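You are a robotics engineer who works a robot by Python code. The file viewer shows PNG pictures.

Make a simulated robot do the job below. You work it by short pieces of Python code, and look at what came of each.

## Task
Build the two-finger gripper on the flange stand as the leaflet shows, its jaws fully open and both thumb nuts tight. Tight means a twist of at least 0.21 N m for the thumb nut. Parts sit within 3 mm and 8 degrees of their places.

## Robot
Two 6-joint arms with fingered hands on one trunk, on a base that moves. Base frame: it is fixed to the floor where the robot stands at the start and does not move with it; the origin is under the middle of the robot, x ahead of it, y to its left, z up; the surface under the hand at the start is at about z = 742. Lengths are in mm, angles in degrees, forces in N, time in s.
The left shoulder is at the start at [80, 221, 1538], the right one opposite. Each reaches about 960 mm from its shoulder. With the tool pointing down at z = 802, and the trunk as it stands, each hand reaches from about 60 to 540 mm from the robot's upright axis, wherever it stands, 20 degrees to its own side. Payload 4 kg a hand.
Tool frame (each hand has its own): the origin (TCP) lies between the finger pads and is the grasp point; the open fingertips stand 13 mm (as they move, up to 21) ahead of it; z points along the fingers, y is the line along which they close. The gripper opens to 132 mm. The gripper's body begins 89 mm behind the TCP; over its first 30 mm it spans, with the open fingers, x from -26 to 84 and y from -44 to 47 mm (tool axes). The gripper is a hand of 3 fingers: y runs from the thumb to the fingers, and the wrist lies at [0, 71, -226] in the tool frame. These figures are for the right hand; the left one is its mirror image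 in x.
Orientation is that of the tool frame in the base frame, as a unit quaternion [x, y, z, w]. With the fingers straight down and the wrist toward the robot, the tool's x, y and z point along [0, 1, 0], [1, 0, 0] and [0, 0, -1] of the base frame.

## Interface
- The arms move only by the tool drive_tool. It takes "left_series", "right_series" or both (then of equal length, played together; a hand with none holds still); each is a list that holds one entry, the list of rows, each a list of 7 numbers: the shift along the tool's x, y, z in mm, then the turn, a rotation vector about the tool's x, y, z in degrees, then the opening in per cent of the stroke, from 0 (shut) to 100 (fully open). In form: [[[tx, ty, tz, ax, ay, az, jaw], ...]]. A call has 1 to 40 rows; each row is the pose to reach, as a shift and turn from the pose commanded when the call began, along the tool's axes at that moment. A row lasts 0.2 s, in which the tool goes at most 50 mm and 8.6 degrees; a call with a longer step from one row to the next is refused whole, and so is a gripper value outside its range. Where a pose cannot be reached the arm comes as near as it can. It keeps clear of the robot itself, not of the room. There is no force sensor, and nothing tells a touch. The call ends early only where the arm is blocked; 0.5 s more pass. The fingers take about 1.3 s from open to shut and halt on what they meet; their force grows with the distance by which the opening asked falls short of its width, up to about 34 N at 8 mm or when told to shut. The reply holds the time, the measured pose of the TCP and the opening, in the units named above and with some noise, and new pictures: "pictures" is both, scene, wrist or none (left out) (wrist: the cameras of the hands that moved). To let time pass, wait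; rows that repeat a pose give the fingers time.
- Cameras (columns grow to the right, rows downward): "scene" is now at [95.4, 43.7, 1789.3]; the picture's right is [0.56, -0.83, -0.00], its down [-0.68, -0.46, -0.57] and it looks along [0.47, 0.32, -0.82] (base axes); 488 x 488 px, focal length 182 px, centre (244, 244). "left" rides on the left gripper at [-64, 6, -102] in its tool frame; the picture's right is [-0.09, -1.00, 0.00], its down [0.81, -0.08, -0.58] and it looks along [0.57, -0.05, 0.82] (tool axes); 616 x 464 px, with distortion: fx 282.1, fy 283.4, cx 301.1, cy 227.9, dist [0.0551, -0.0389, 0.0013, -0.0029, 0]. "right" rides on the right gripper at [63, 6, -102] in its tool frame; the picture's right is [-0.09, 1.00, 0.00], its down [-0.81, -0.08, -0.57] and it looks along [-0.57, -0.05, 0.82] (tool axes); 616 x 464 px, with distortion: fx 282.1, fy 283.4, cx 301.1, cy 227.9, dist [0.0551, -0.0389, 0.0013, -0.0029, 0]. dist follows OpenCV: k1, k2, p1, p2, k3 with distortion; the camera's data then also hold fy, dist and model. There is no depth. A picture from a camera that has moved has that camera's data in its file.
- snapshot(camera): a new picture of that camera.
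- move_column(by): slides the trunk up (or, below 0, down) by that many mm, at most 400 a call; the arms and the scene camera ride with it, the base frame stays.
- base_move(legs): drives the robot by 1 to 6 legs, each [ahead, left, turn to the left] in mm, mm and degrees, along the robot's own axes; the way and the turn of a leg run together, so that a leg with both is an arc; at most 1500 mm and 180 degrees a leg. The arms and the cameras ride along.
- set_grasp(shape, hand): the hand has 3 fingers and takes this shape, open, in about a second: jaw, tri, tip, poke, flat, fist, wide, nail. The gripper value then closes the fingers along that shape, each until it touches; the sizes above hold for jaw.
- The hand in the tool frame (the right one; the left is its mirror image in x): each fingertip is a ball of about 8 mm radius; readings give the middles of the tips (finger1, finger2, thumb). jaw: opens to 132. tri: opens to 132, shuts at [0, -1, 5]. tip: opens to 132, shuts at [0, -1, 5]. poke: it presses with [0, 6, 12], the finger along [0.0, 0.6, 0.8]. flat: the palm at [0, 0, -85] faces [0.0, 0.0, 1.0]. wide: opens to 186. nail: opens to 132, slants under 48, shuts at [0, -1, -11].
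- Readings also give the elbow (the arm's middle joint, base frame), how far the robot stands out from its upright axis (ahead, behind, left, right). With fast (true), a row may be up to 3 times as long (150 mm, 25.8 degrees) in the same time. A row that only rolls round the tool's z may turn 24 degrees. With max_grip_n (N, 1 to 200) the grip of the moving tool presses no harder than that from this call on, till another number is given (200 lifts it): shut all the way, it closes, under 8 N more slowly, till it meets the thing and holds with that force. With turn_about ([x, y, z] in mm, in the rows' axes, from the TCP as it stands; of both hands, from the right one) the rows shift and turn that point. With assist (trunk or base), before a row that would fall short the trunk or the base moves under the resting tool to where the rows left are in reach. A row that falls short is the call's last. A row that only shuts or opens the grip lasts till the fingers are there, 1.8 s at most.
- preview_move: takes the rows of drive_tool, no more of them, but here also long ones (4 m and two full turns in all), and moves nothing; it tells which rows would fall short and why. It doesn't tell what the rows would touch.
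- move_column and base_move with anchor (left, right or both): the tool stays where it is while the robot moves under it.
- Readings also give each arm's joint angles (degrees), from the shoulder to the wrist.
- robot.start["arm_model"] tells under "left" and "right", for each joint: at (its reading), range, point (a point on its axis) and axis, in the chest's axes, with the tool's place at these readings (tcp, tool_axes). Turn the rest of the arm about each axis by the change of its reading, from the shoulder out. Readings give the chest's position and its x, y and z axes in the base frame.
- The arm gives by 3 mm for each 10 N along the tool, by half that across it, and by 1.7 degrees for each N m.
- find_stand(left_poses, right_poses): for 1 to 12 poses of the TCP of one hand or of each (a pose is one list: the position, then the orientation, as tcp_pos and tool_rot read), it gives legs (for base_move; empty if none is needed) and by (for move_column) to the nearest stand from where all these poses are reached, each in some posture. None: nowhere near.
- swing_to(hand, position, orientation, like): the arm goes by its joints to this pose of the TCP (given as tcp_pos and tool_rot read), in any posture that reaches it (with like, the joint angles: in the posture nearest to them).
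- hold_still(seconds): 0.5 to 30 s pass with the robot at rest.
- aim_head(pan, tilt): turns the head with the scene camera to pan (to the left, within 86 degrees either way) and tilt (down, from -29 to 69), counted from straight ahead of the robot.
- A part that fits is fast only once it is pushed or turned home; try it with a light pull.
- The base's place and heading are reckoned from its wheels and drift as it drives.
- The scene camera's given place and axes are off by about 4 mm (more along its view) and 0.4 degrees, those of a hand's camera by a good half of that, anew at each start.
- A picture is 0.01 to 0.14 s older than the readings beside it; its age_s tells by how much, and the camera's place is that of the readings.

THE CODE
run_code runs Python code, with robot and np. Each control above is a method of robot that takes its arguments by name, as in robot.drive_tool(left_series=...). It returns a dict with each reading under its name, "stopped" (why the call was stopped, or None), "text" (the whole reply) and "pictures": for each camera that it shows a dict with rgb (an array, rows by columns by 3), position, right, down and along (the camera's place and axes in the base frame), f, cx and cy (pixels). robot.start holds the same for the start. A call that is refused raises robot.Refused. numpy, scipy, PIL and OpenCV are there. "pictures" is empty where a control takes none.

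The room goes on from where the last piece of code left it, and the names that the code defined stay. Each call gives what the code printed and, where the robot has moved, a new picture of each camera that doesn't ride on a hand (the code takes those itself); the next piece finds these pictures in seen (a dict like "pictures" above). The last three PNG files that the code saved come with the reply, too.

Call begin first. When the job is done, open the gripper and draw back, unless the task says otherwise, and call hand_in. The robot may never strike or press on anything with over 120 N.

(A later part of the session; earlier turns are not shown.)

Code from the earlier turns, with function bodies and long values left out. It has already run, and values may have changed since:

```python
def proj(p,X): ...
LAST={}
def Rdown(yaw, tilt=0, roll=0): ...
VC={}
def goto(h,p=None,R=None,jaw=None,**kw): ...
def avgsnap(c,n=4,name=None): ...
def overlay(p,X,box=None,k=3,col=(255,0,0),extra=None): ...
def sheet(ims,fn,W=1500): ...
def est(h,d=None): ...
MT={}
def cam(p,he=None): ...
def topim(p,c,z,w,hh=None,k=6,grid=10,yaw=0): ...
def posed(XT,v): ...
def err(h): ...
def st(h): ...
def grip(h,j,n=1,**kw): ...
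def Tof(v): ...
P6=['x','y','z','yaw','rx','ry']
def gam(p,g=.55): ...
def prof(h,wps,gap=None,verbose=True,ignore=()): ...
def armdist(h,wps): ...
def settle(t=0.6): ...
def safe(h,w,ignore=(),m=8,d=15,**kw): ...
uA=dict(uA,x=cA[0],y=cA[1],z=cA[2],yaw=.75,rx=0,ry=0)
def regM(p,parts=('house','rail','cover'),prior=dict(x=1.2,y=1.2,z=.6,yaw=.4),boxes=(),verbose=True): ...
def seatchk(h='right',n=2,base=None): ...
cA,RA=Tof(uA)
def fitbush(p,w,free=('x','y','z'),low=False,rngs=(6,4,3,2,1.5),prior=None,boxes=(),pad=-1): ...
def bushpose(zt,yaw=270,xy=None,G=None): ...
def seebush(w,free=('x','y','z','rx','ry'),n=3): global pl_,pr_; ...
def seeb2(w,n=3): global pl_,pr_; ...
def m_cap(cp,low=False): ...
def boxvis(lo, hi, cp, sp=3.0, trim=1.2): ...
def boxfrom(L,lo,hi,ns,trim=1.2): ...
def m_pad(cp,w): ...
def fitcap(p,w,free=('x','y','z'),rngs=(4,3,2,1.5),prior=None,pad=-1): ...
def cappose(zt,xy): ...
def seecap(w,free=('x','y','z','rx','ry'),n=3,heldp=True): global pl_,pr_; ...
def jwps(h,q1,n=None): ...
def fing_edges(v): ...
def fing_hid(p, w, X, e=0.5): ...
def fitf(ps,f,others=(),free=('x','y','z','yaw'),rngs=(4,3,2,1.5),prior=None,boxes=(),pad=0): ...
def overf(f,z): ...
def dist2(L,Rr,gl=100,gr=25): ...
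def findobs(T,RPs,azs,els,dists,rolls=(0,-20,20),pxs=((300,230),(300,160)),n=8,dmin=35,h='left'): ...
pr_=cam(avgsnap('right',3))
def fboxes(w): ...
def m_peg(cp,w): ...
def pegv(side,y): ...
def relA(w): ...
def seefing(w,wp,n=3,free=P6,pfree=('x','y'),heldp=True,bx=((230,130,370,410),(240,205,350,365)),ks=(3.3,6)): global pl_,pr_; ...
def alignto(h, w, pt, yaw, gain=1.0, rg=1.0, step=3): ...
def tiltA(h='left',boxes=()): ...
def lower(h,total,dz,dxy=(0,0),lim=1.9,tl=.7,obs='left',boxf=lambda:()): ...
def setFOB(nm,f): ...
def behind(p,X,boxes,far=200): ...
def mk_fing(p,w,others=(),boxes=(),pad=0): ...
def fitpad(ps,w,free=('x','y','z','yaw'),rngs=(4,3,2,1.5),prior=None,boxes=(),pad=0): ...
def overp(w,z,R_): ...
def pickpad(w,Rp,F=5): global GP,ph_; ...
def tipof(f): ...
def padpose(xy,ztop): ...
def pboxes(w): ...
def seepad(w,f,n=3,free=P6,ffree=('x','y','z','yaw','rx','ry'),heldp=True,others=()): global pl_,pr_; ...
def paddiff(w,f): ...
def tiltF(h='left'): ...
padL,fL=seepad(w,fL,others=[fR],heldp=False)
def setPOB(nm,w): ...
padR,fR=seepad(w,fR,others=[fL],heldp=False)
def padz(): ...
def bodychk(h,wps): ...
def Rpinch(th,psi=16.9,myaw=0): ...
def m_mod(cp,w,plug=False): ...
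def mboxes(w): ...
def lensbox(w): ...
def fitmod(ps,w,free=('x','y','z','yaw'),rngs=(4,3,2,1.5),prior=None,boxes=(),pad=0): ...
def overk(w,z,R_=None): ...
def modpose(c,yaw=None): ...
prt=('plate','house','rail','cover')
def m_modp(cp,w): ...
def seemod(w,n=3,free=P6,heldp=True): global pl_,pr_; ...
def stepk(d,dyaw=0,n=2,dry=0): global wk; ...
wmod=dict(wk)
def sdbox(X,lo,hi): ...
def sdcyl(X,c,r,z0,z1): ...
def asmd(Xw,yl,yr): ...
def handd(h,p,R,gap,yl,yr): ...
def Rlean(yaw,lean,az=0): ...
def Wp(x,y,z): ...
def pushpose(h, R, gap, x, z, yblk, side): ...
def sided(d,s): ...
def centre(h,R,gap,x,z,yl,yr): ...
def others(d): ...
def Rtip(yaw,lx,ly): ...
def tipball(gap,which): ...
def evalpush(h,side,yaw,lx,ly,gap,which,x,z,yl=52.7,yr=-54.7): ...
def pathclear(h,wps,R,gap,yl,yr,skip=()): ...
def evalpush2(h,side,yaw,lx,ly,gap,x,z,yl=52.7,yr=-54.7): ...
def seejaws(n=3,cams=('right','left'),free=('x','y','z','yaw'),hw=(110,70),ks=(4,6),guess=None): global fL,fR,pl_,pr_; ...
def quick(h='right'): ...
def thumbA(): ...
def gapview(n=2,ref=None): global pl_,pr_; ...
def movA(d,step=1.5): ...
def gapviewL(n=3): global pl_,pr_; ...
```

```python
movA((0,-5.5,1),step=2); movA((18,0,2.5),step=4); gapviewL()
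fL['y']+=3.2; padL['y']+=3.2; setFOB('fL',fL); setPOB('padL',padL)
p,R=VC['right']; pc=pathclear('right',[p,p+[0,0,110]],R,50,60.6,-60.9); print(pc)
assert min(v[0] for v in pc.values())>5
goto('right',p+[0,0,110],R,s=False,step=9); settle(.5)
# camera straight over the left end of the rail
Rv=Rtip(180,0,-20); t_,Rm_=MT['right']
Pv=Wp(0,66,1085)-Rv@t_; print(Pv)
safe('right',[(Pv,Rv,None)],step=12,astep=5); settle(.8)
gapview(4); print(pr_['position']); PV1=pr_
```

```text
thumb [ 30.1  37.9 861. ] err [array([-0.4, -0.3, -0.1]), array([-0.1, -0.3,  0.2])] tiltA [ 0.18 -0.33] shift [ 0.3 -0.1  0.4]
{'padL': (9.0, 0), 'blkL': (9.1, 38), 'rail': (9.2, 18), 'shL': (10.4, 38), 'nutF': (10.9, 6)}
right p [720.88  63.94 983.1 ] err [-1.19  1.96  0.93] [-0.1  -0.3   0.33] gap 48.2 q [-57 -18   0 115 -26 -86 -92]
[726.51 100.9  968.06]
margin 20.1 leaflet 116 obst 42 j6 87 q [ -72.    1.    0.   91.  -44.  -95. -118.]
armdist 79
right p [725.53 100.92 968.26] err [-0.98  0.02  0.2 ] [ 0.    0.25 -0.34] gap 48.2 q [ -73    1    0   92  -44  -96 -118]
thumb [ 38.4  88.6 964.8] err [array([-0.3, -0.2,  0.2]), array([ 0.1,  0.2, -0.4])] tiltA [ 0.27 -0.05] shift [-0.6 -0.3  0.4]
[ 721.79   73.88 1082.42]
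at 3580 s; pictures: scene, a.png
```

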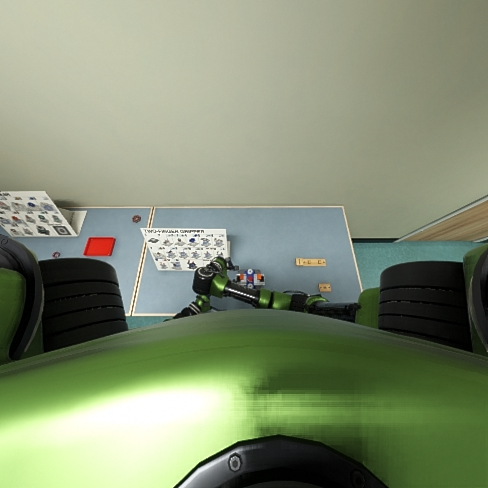

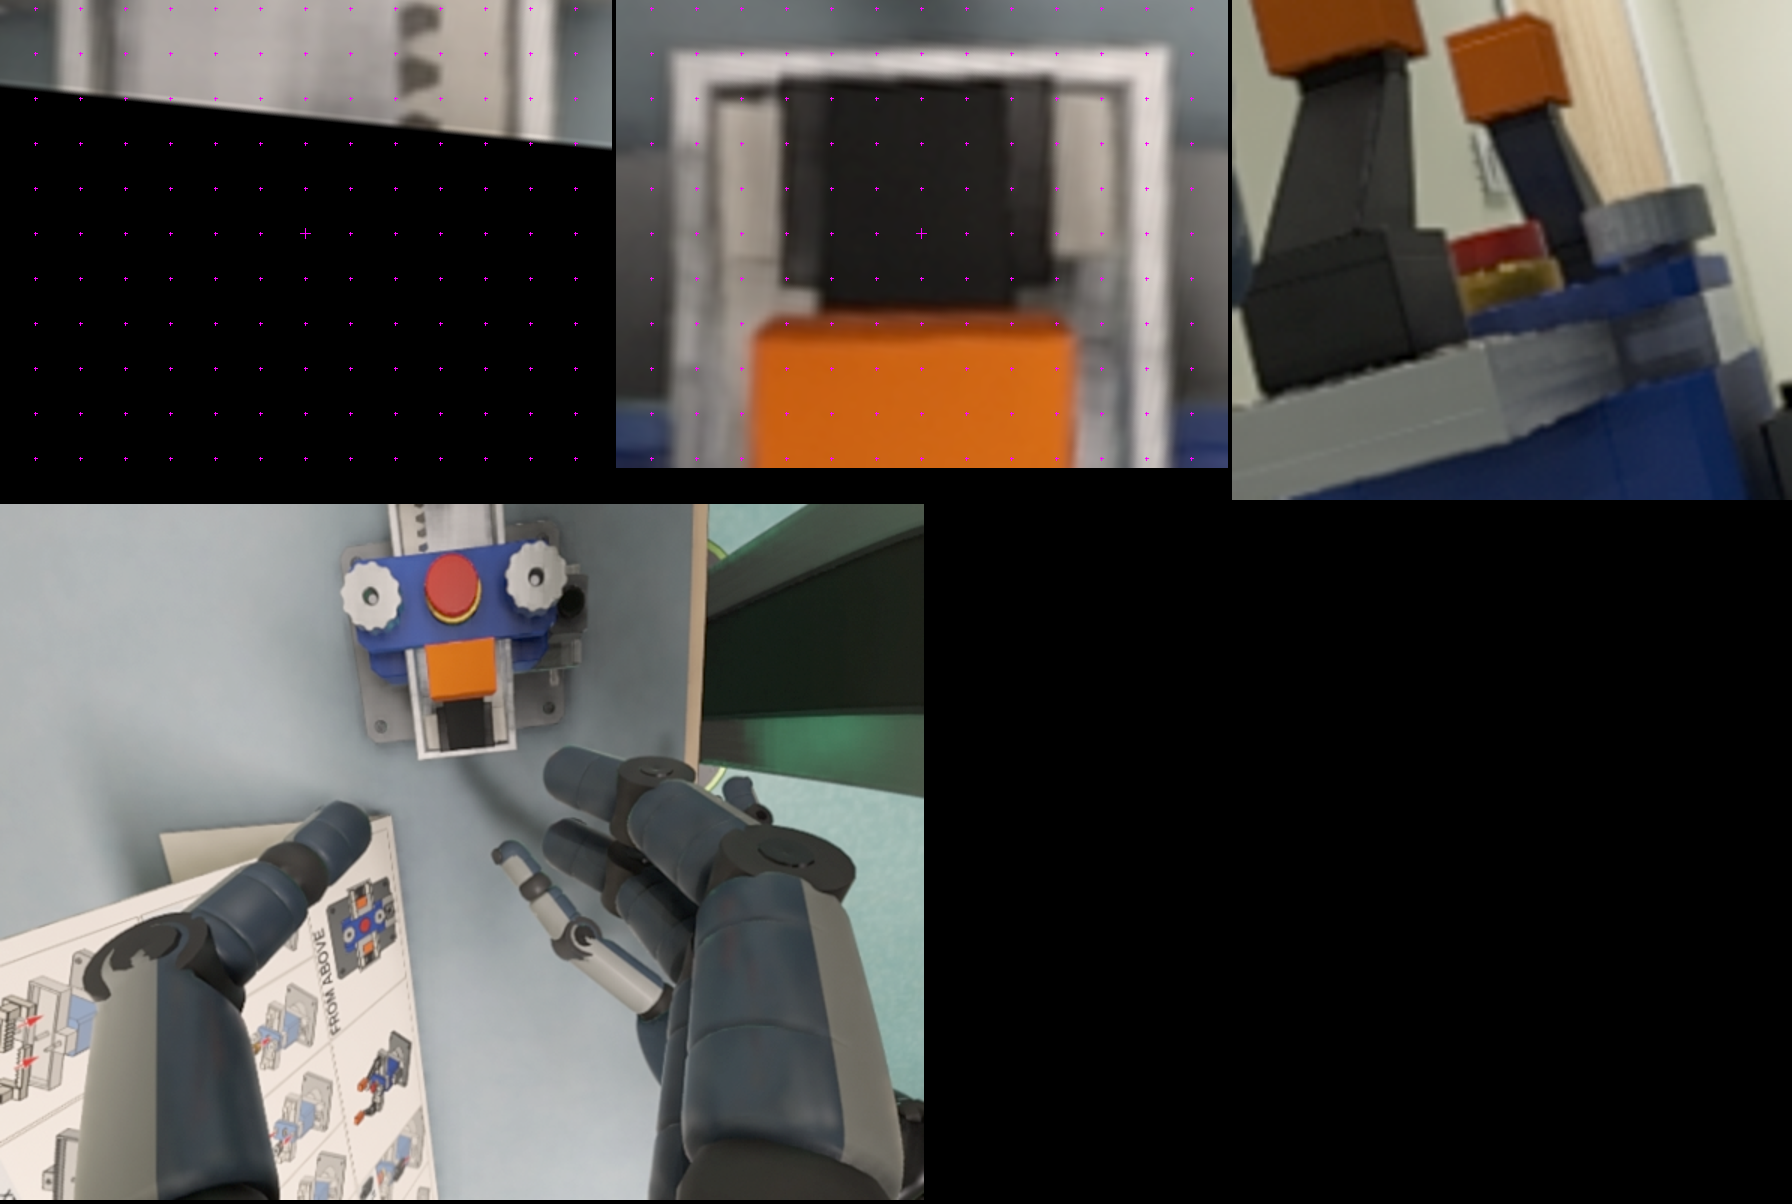

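```python
Rv=Rtip(180,0,-27)
Pv=Wp(0,0,1085)-Rv@t_; print(Pv)
safe('right',[(Pv,Rv,None)],step=12,astep=5); settle(.8)
bb=fboxes(fL)+fboxes(fR)+[(f,(-12.5,10,57),(12.5,28,81)) for f in (fL,fR)]+[(wmod,(-12,-16,-7),(12,16,33))]
PV2=regM(cam(avgsnap('right',4)),boxes=bb,parts=prt)
Pv=Wp(0,-66,1085)-Rv@t_
safe('right',[(Pv,Rv,None)],step=12,astep=5); settle(.8)
PV3=regM(cam(avgsnap('right',4)),boxes=bb,parts=prt)
ims=[topim(gam(PV1,.8),Wp(0,55,0),840.3,34,26,k=9,grid=5,yaw=uA['yaw']+90),topim(gam(PV3,.8),Wp(0,-55,0),840.3,34,26,k=9,grid=5,yaw=uA['yaw']+90),topim(gam(PV2,.8),Wp(0,0,0),848,95,95,k=4,grid=0,yaw=uA['yaw'])]
sheet(ims,'a.png',2100)
```

```text
[725.75  20.47 965.97]
margin 18.7 leaflet 117 obst 28 j6 95 q [ -69.   -7.    0.   97.  -47.  -96. -123.]
armdist 89
right p [725.73  19.26 965.5 ] err [-0.02 -1.21 -0.47] [-0.2   0.06  0.31] gap 48.2 q [ -70   -7    0   98  -47  -97 -124]
regM right [-0.36  0.83  0.47] -0.47 247
margin 19.6 leaflet 147 obst 27 j6 92 q [ -65.  -16.    0.  105.  -47.  -92. -126.]
armdist 141
right p [724.89 -45.51 964.27] err [-0.11  0.01 -1.7 ] [ 0.19 -0.19 -0.1 ] gap 48.2 q [ -66  -16    0  106  -47  -93 -125]
regM right [-0.88  0.88  1.04] -0.44 288
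at 3585 s; pictures: scene, a.png
```

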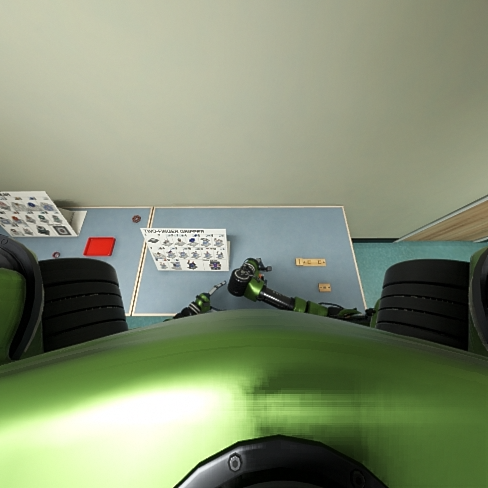

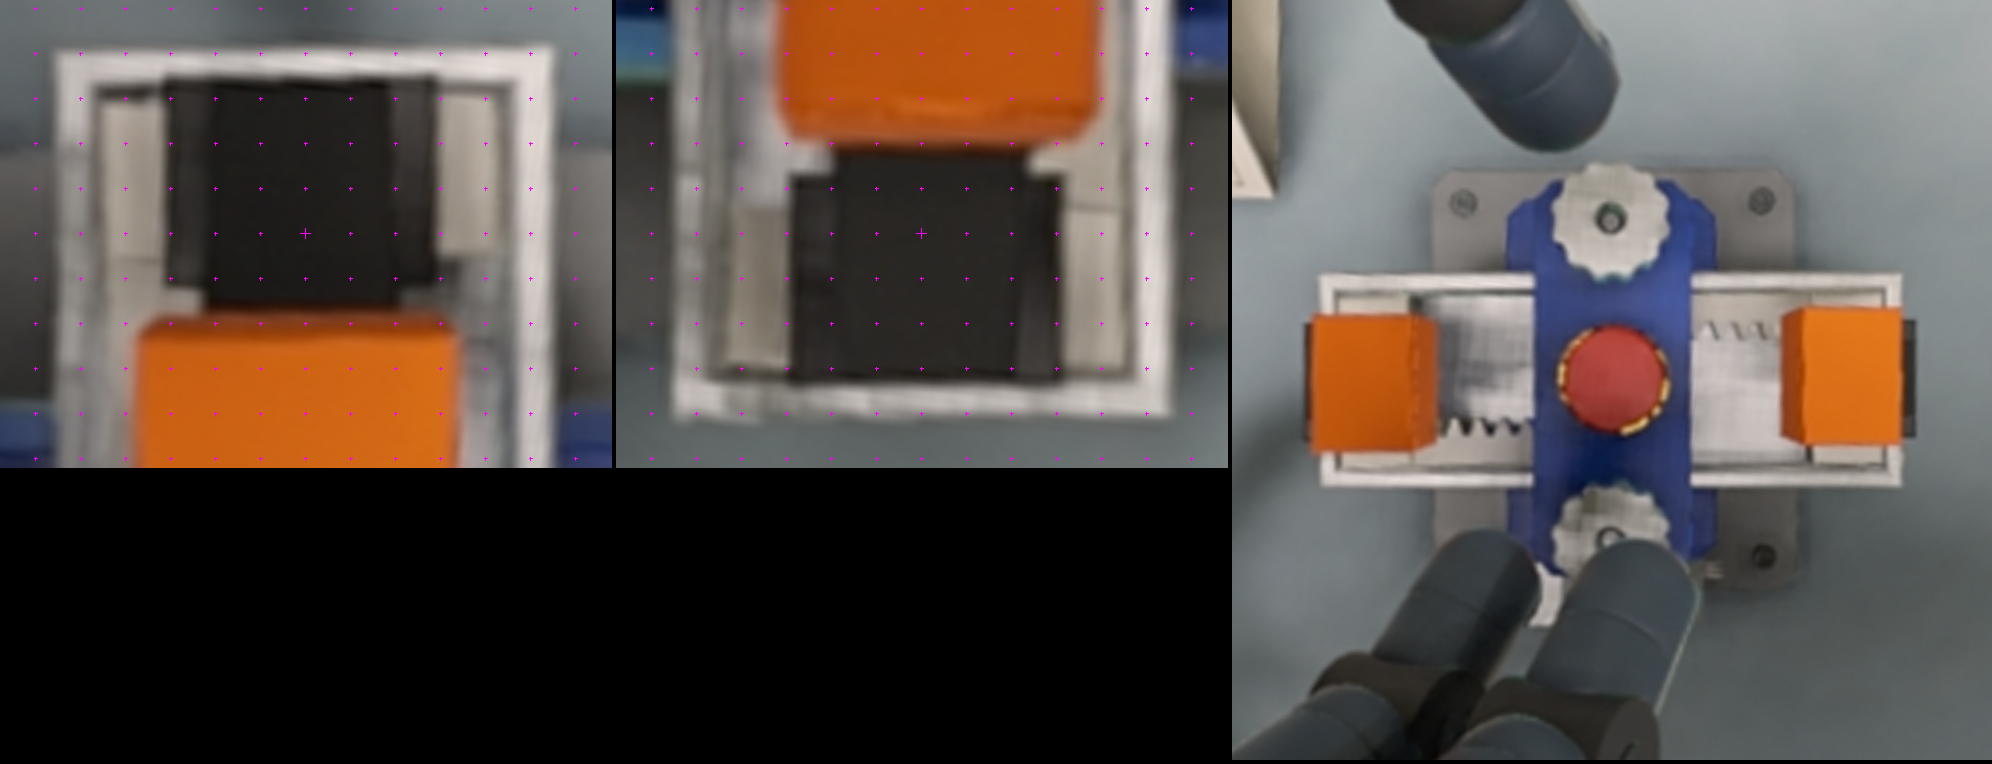

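```python
PVL=regM(cam(avgsnap('left',4)),boxes=bb,parts=prt); psv=[PV1,PV2,PV3,PVL]
pb=[(f,(-12.5,10,57),(12.5,28,81)) for f in (fL,fR)]
a,ma=fitf(psv,fL,others=[fR],free=P6,boxes=pb,prior=dict(rx=2,ry=2)); b,mb=fitf(psv,fR,others=[fL],free=P6,boxes=pb,prior=dict(rx=2,ry=2))
pa,mpa=fitpad(psv,padL,P6,prior=dict(rx=3,ry=3)); pb_,mpb=fitpad(psv,padR,P6,prior=dict(rx=3,ry=3))
for n,w in (('fL',a),('fR',b),('padL',pa),('padR',pb_)): print(n,relA(w),round((w['yaw']-uA['yaw']+90)%180-90,1),round(w['rx'],1),round(w['ry'],1))
print('seat',seatchk('right',3),seatchk('left',3))
ims=[]
for i,q in enumerate(psv):
    uv=proj(q,Wp(0,0,880)); X=np.vstack([posed(ma[i](a),a)[0],posed(mb[i](b),b)[0]]); E=np.vstack([posed(mpa[i](pa),pa)[0],posed(mpb[i](pb_),pb_)[0]])
    ims.append(overlay(gam(q,.7),X,k=2,box=(int(uv[0])-110,int(uv[1])-150,int(uv[0])+110,int(uv[1])+150),extra=E))
sheet(ims,'a.png',1900)
```

```text
regM left [-0.19 -0.26  1.06] -0.1 454
{'x': 720.46, 'y': 72.14, 'z': 840.87, 'yaw': 180.44, 'rx': -0.66, 'ry': -0.14} [(44, 0.33, 0.82), (14, 0.45, 0.57), (34, 0.31, 0.76), (81, 0.38, 0.65)]
{'x': 720.09, 'y': -50.74, 'z': 841.45, 'yaw': -0.2, 'rx': -0.95, 'ry': 0.13} [(0, nan, nan), (11, 0.31, 1.0), (53, 0.2, 0.85), (60, 0.25, 0.82)]
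{'x': 720.56, 'y': 52.57, 'z': 922.47, 'yaw': 0.03, 'rx': -0.45, 'ry': 1.44} [(52, 0.37, 0.71), (49, 0.36, 0.69), (52, 0.19, 0.88), (61, 0.45, 0.72)]
{'x': 720.8, 'y': -31.4, 'z': 921.89, 'yaw': -0.72, 'rx': 0.04, 'ry': -0.15} [(0, nan, nan), (52, 0.27, 0.92), (49, 0.34, 0.96), (60, 0.27, 0.8)]
fL [ -0.74  61.52 840.87] 1.1 -0.7 -0.1
fR [  0.31 -61.35 841.45] 0.5 -1.0 0.1
padL [ -0.41  41.95 922.47] 0.7 -0.5 1.4
padR [  0.79 -42.   921.89] -0.1 0.0 -0.1
seat [-0.22 -0.31 -1.85 -0.06  0.15  0.85] [ 0.69 -0.45 -0.51  0.19  0.08 -0.42]
at 3585 s; pictures: a.png
```

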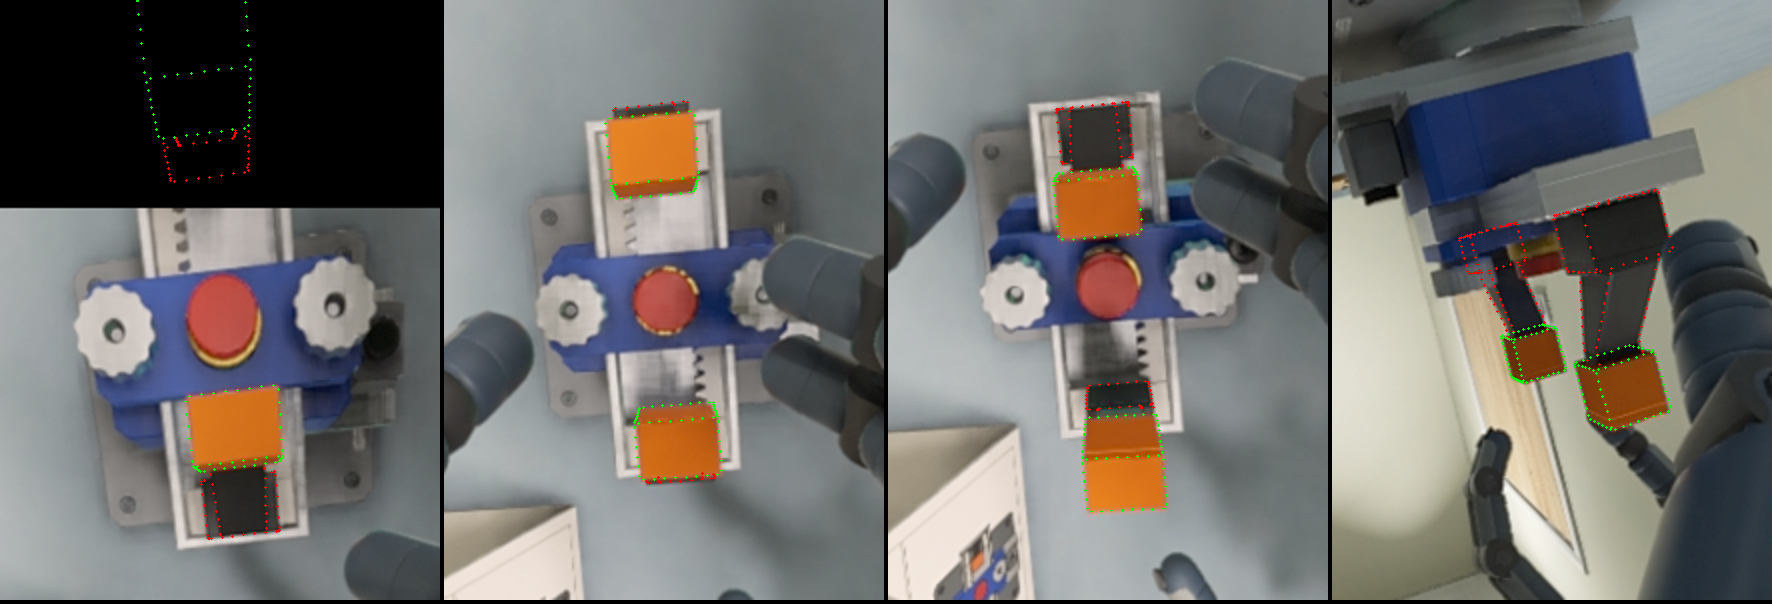

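```python
for k in ('x','y','yaw'): fL[k]=a[k]; fR[k]=b[k]
fL['z']=fR['z']=841.7; padL=dict(pa); padR=dict(pb_); setFOB('fL',fL); setFOB('fR',fR); setPOB('padL',padL); setPOB('padR',padR)
XB=fboxes(fL)+fboxes(fR)+pboxes(padL)+pboxes(padR)
Rk=Rdown(106+uA['yaw']); Pk=np.array([650.2,8.6,803.8])
w=[(np.array([690,-40,975.]),Rtip(175,0,-10),None),(np.array([635,-10,970.]),Rdown(168),None),(np.array([612,0,925.]),Rdown(148),None),(np.array([612,8,875.]),Rdown(124),None),(Pk+[-25,1,36],Rk,None)]
print(prof('right',w,gap=44),armdist('right',w),bodychk('right',w))
print(pathclear('right',[Pk+[-25,1,36],Pk+[-6,1,12],Pk+[0,0,0]],Rk,42,61.4,-61.4,skip=('mod',)))
```

```text
margin 6.8 leaflet 184 obst 18 j6 87 q [ -75.  -11.    0.   84.  -19. -108.  -30.]
27.059150156970645 78.75909199187586 99
{'house': (3.8, 1), 'cover': (13.5, 3), 'padL': (16.2, 62), 'rail': (17.1, 12), 'padR': (21.8, 57)}
at 3585 s; pictures: none, as the robot has not moved
```

```python
grip('right',30.3,n=2); safe('right',w,step=15,astep=5); settle(.6)
goto('right',Pk+[-7,1,13],Rk,s=False,step=6); settle(.6)
wk=seemod(wmod,n=3,heldp=False)
def tipsA():
    tp,tR=est('right'); X=tp+np.array(LAST['right_fingertips'])@tR.T; c0,c1,dR=pr_['fix']; X=c0+(X-c1)@dR.T; return ((X-Tof(wmod)[0])@RA).round(1)
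print(tipsA())
```

```text
margin 6.8 leaflet 184 obst 17 j6 87 q [ -75.  -11.    0.   84.  -19. -108.  -30.]
armdist 80
right p [625.66  10.94 841.62] err [0.46 1.34 1.82] [ 0.12 -0.26  0.1 ] gap 40.9 q [ -76  -12    0   85  -19 -109  -29]
right p [644.04  12.23 817.25] err [0.84 2.63 0.45] [ 0.2  -0.17  0.16] gap 40.9 q [ -73   -9    0   78  -21 -103  -31]
{'x': 655.28, 'y': 11.36, 'z': 784.1, 'yaw': -1.09, 'rx': 0.26, 'ry': 1.41} [(43, 0.26, 0.81), (41, 0.3, 0.83)]
bottom - boss [-0.23 -0.45  0.93] plug tip [-0.36 -0.43 -4.07] ang -0.44 0.26 1.41 shifts [-0.2  1.9  1.8] [-0.4 -0.2  1. ]
[[-31.   25.1  29.9]
 [ -8.3  31.9  29.9]
 [ -4.5 -26.1  30.1]]
at 3594 s; pictures: scene, a.png
```

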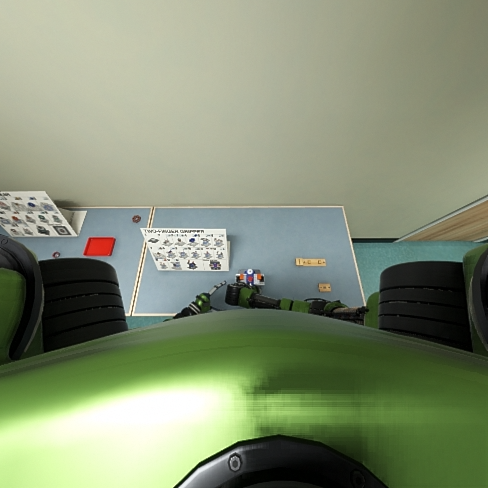

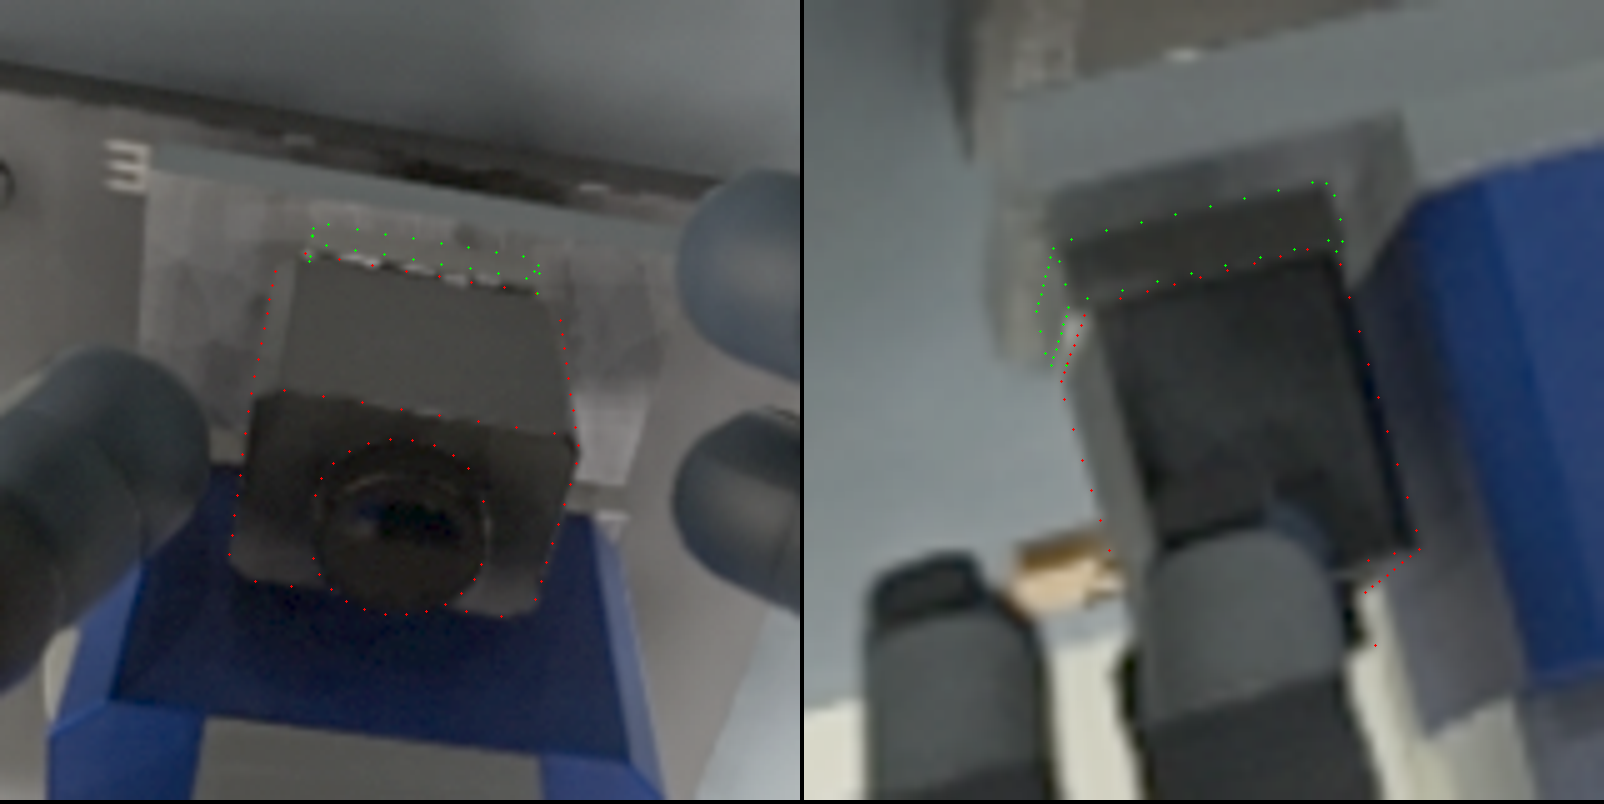

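```python
movA((2.5,-2.7,-5),step=2); movA((3.6,0,-9),step=2.5)
wk=seemod(wmod,n=2,heldp=False); print(tipsA()); st('right')
```

```text
{'x': 655.48, 'y': 11.44, 'z': 784.47, 'yaw': -0.49, 'rx': 0.49, 'ry': 0.31} [(46, 0.23, 0.7), (28, 0.36, 0.68)]
bottom - boss [-0.03 -0.37  1.3 ] plug tip [-0.06 -0.33 -3.7 ] ang 0.17 0.49 0.31 shifts [-0.8  0.5  1.2] [-0.3 -0.3  1. ]
[[-24.2  22.2  17.2]
 [ -1.5  29.1  17.2]
 [  2.5 -28.9  17.4]]
right p [651.19   9.48 804.75] err [1.92 2.65 1.95] [ 0.25 -0.27  0.14] gap 40.9 q [ -71   -8    0   75  -22 -101  -31]
at 3597 s; pictures: scene, a.png
```

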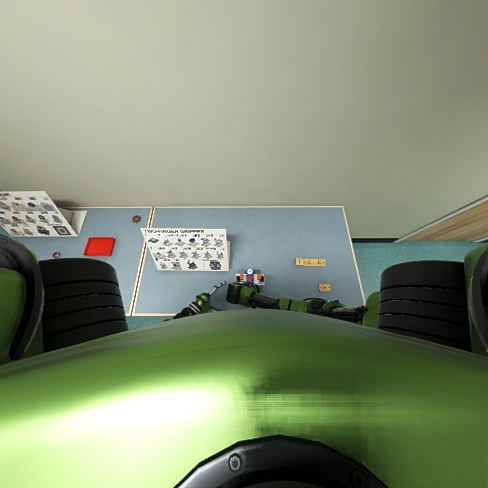

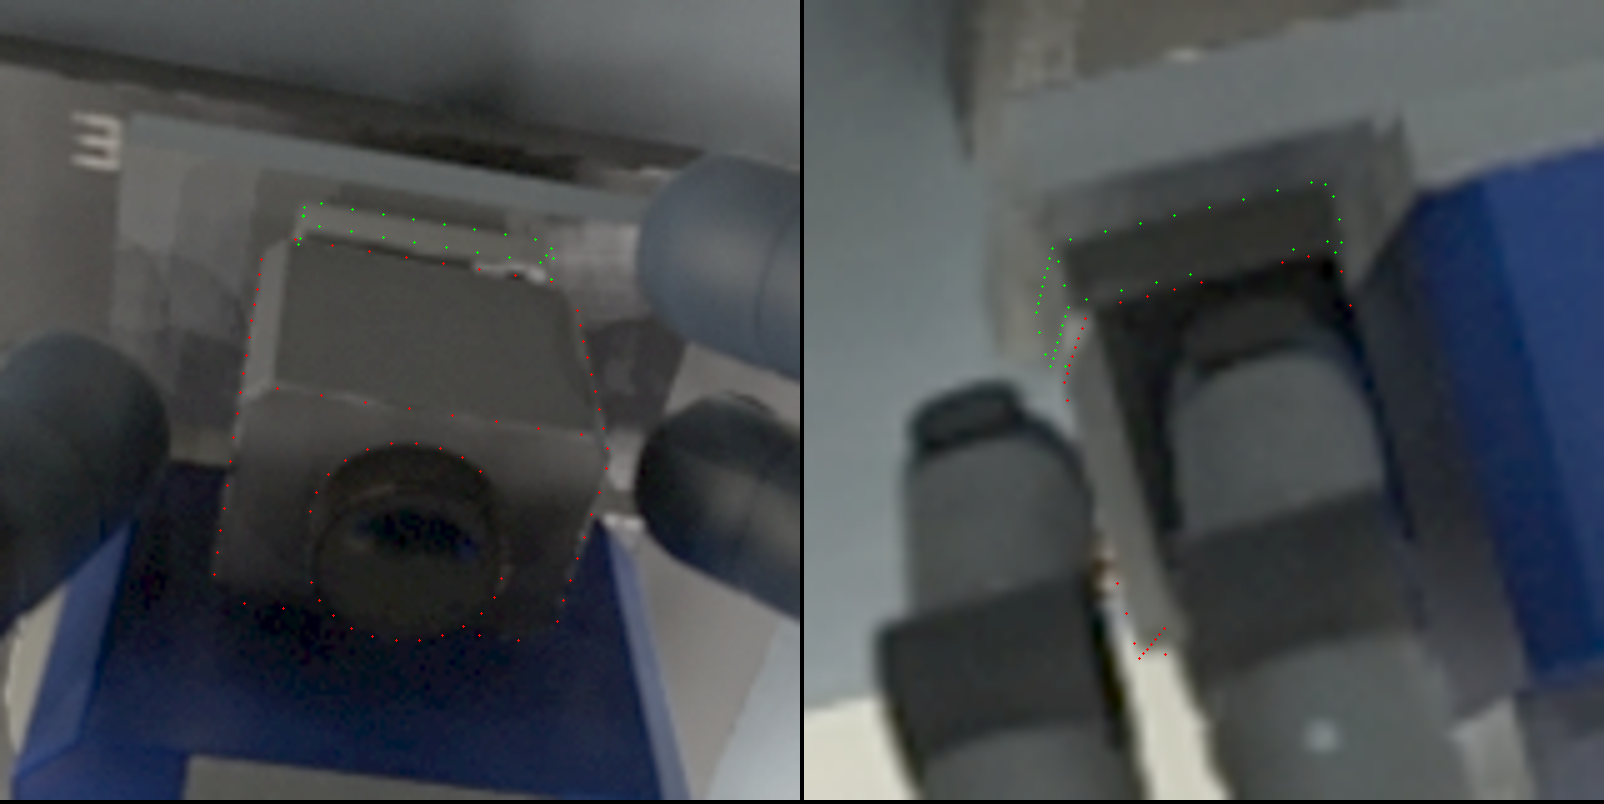

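```python
def avgerr(n=3):
    E=[]
    for i in range(n): settle(.5); E.append(err('right')[0])
    return np.mean(E,0)
e0=avgerr(); bbm=XB+[(wmod,(-12,-16,-7),(12,16,33))]; t0=np.mean([tiltA('left',bbm) for i in range(3)],0); print(e0.round(2),t0.round(2))
print(grip('right',20/1.32,n=6,max_grip_n=6)); settle(.8); print(LAST['right_finger_gap'],np.array(LAST['right_fingertips']))
wk=seemod(wmod,n=3,heldp=False); print((avgerr()-e0).round(2),(tiltA('left',bbm)-t0).round(2))
```

```text
[1.92 2.65 1.95] [-0.01 -0.34]
(24.2, array([[ 11.9,  15.9,   3.3],
       [-12.3,  20.2,   5.2],
       [  0. , -20.3,   4.3]]))
24.2 [[ 11.9  15.9   3.3]
 [-12.3  20.2   5.2]
 [  0.  -20.3   4.3]]
{'x': 655.69, 'y': 11.57, 'z': 784.39, 'yaw': 0.16, 'rx': 0.28, 'ry': -0.08} [(35, 0.13, 1.0), (29, 0.19, 0.9)]
bottom - boss [ 0.18 -0.25  1.23] plug tip [ 0.18 -0.22 -3.77] ang 0.82 0.28 -0.08 shifts [-0.5  0.8  1.1] [-0.  -0.3  1.5]
[-0.2  -0.75  0.03] [0.03 0.02]
at 3603 s; pictures: scene, a.png
```

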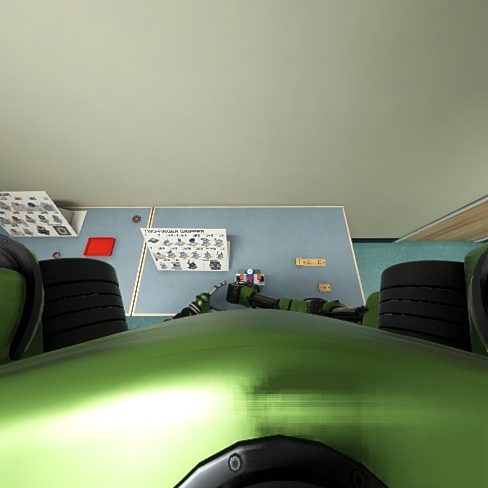

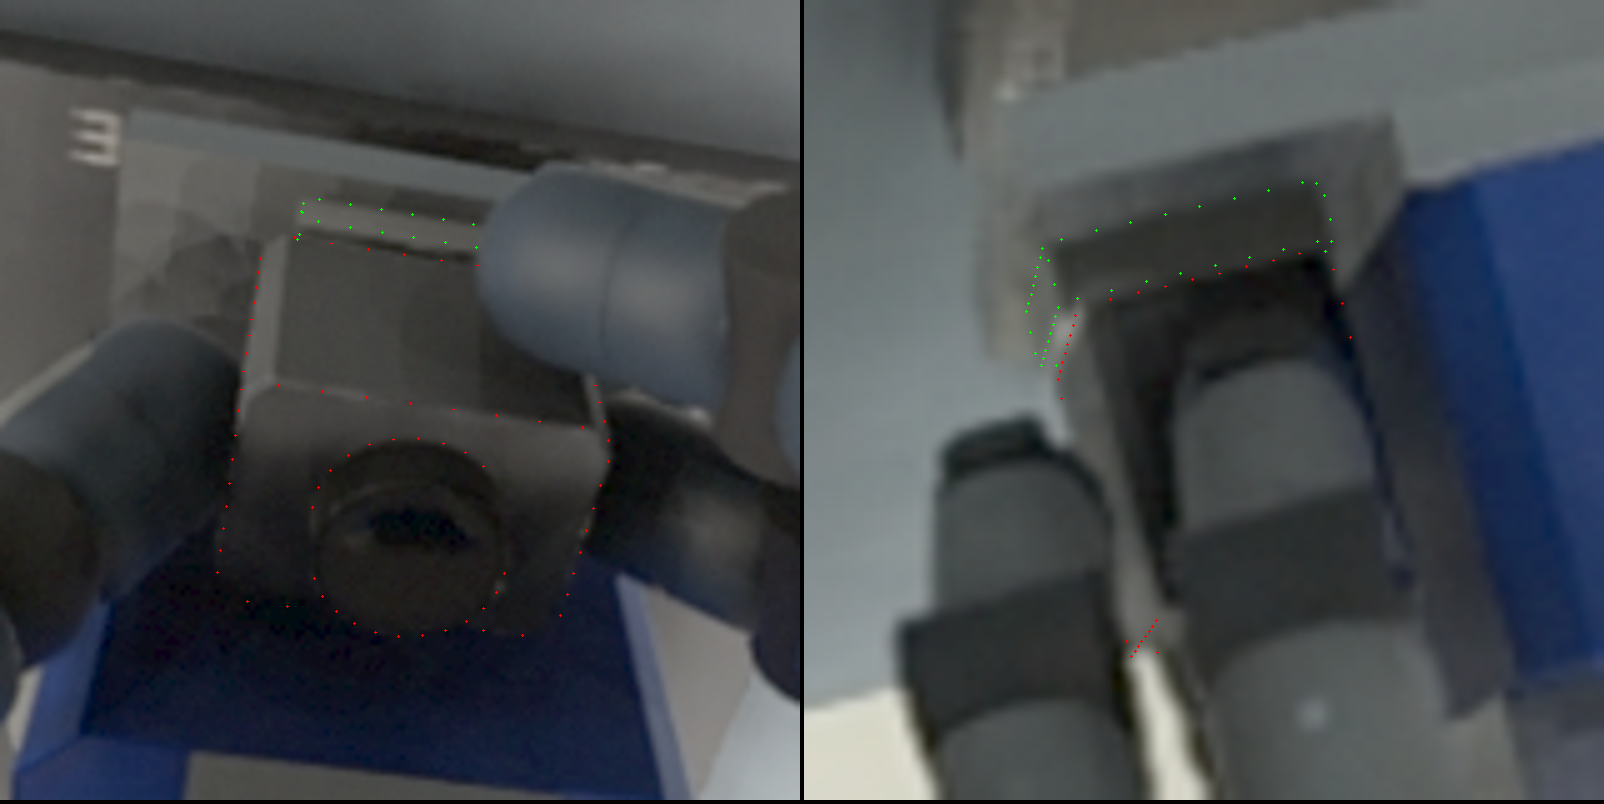

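```python
print(grip('right',20/1.32,n=3,max_grip_n=11)); settle(.6); e0=avgerr(2); dn=0
for i in range(6):
    movA((0,0,-.8),step=.8); dn+=.8; e=err('right')[0]-e0; t=np.mean([tiltA('left',bbm) for k in range(2)],0)-t0
    print(round(dn,1),e.round(1),t.round(2),LAST['right_finger_gap'])
    if np.abs(t).max()>.25 or e[2]>3.3: break
wk=seemod(wmod,n=3,heldp=False)
```

```text
(22.9, array([[ 12.1,  10.5,   1. ],
       [-12.3,  20.7,   5.3],
       [  0.2, -20. ,   4. ]]))
0.8 [-0.1 -1.   0.3] [-0.05  0.04] 22.8
1.6 [-0.1 -0.   1.1] [ 0.04 -0.06] 22.8
2.4 [-0.4 -1.3  1. ] [-0.03 -0.07] 22.7
3.2 [-0.2 -0.5  2.2] [-0.02  0.08] 22.8
4.0 [-0.2 -0.7  2.5] [-0.03  0.08] 22.9
4.8 [-0.4 -1.8  2.4] [-0.02  0.04] 23.1
{'x': 655.38, 'y': 11.53, 'z': 784.41, 'yaw': -0.95, 'rx': -0.06, 'ry': 0.56} [(34, 0.21, 0.74), (25, 0.19, 0.92)]
bottom - boss [-0.14 -0.29  1.25] plug tip [-0.18 -0.29 -3.75] ang -0.29 -0.06 0.56 shifts [-0.1  1.4  1.5] [-0.3 -0.3  0.9]
at 3611 s; pictures: scene, a.png
```

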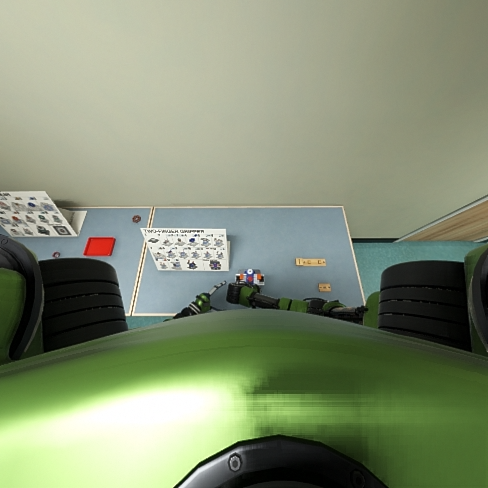

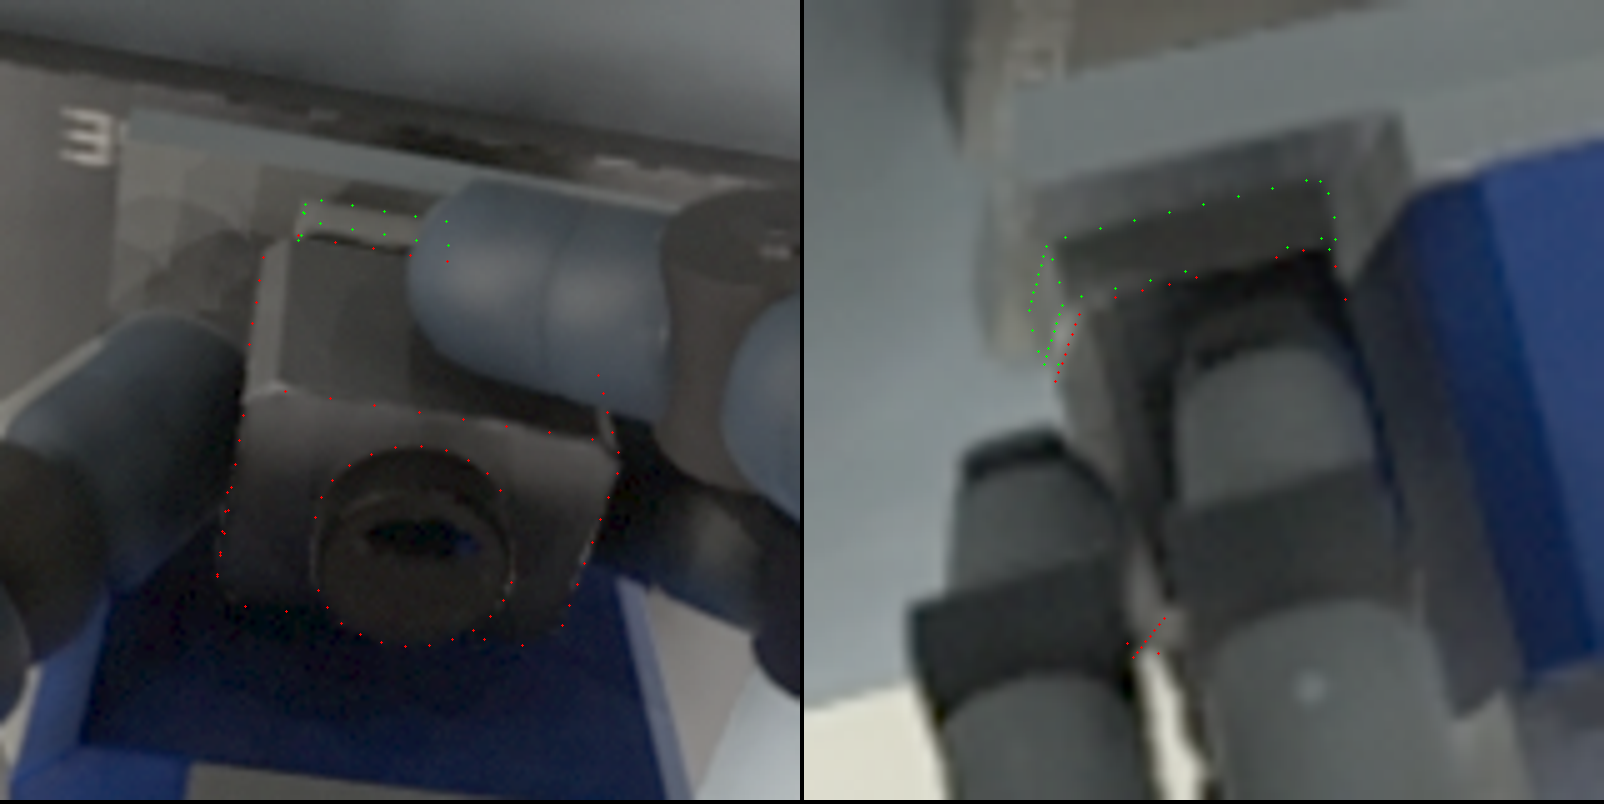

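```python
for d in (1.3,1.2,1.,1.):
    movA((0,0,d),step=.7); e=err('right')[0]-e0; t=tiltA('left',bbm)-t0
    wk=seemod(wk,n=2,heldp=False); print(d,e.round(1),t.round(2),LAST['right_finger_gap'])
    if wk['z']>785.3 or e[2]<-1.2: break
```

```text
{'x': 655.43, 'y': 11.54, 'z': 784.34, 'yaw': -1.0, 'rx': -0.01, 'ry': 0.6} [(33, 0.23, 0.79), (26, 0.14, 0.81)]
bottom - boss [-0.08 -0.27  1.18] plug tip [-0.13 -0.27 -3.82] ang -0.34 -0.01 0.6 shifts [-0.1  1.1  1.4] [-0.3 -0.2  1. ]
1.3 [-0.3 -1.2  1.5] [0.02 0.05] 23.0
{'x': 655.54, 'y': 11.59, 'z': 784.33, 'yaw': -0.58, 'rx': 0.1, 'ry': 0.21} [(34, 0.19, 0.79), (25, 0.17, 0.96)]
bottom - boss [ 0.03 -0.22  1.16] plug tip [ 0.01 -0.21 -3.84] ang 0.08 0.1 0.21 shifts [-0.3  0.6  1.5] [ 0.2 -0.9  1.3]
1.2 [-0.3 -0.5  0.8] [0.03 0.2 ] 22.5
{'x': 655.53, 'y': 11.55, 'z': 784.37, 'yaw': -0.51, 'rx': 0.09, 'ry': 0.24} [(32, 0.2, 0.81), (26, 0.21, 0.96)]
bottom - boss [ 0.02 -0.27  1.2 ] plug tip [-0.01 -0.26 -3.8 ] ang 0.15 0.09 0.24 shifts [-0.5  0.6  1.2] [ 0.  -0.4  1.5]
1.0 [-0.2 -0.3  0.4] [-0.01  0.16] 22.6
{'x': 655.54, 'y': 11.47, 'z': 784.43, 'yaw': -0.6, 'rx': -0.21, 'ry': 0.26} [(30, 0.15, 0.9), (24, 0.13, 1.0)]
bottom - boss [ 0.02 -0.34  1.26] plug tip [ 0.   -0.36 -3.74] ang 0.06 -0.21 0.26 shifts [-0.4  0.4  1. ] [-0.4  0.4  0.8]
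1.0 [-0.1 -0.1 -0.1] [-0.11  0.08] 22.4
at 3616 s; pictures: scene, a.png
```

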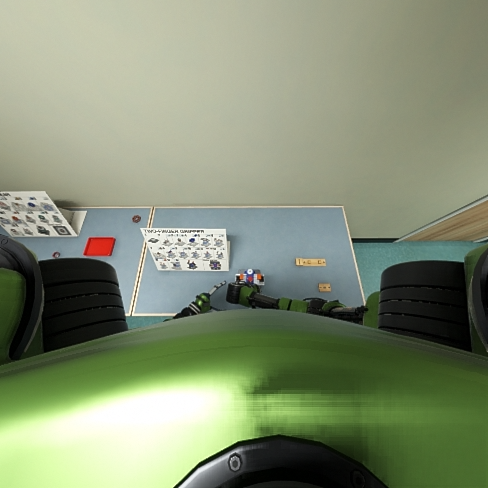

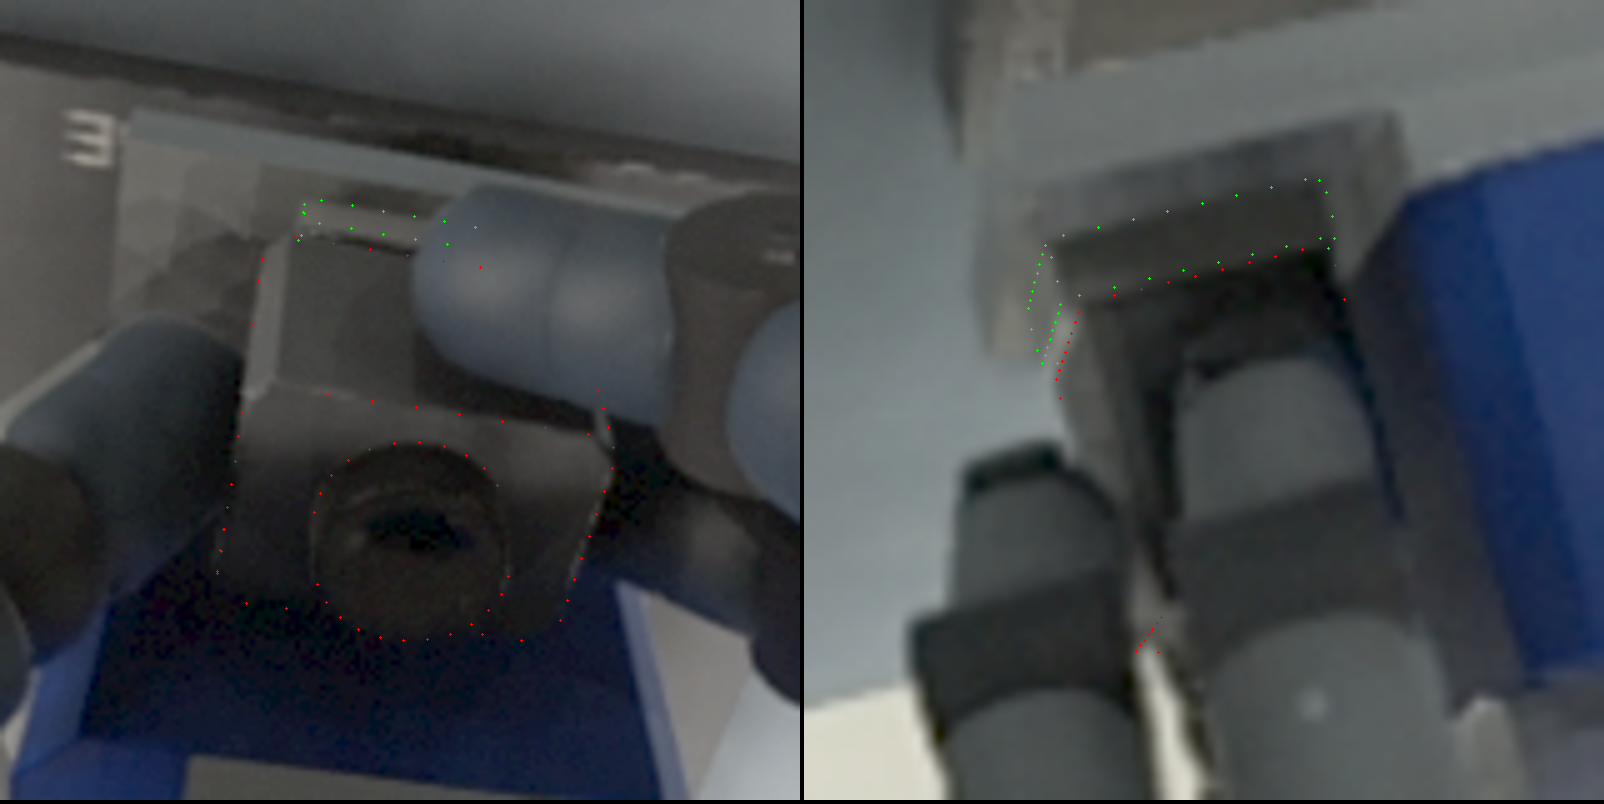

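```python
for d in (.9,.9):
    movA((0,0,d),step=.5); e=err('right')[0]-e0; t=tiltA('left',bbm)-t0
    wk=seemod(wk,n=2,heldp=False); print(d,e.round(1),t.round(2),LAST['right_finger_gap'])
    if wk['z']>785.2 or e[2]<-1.3: break
```

```text
{'x': 655.48, 'y': 11.67, 'z': 784.45, 'yaw': -0.4, 'rx': 0.1, 'ry': 0.34} [(33, 0.17, 0.88), (26, 0.16, 0.96)]
bottom - boss [-0.03 -0.15  1.29] plug tip [-0.06 -0.14 -3.71] ang 0.25 0.1 0.34 shifts [-0.2  1.3  1.4] [ 0.2 -0.8  1.3]
0.9 [-0.3 -1.3 -1. ] [0.07 0.15] 22.5
{'x': 655.48, 'y': 11.63, 'z': 784.48, 'yaw': -0.59, 'rx': 0.0, 'ry': 0.33} [(32, 0.21, 0.91), (26, 0.19, 0.92)]
bottom - boss [-0.03 -0.18  1.32] plug tip [-0.06 -0.18 -3.68] ang 0.06 0.0 0.33 shifts [-0.2  1.2  1.4] [-0.  -0.6  1.5]
0.9 [-0.3 -1.3 -1.9] [-0.04  0.15] 22.5
at 3618 s; pictures: scene, a.png
```

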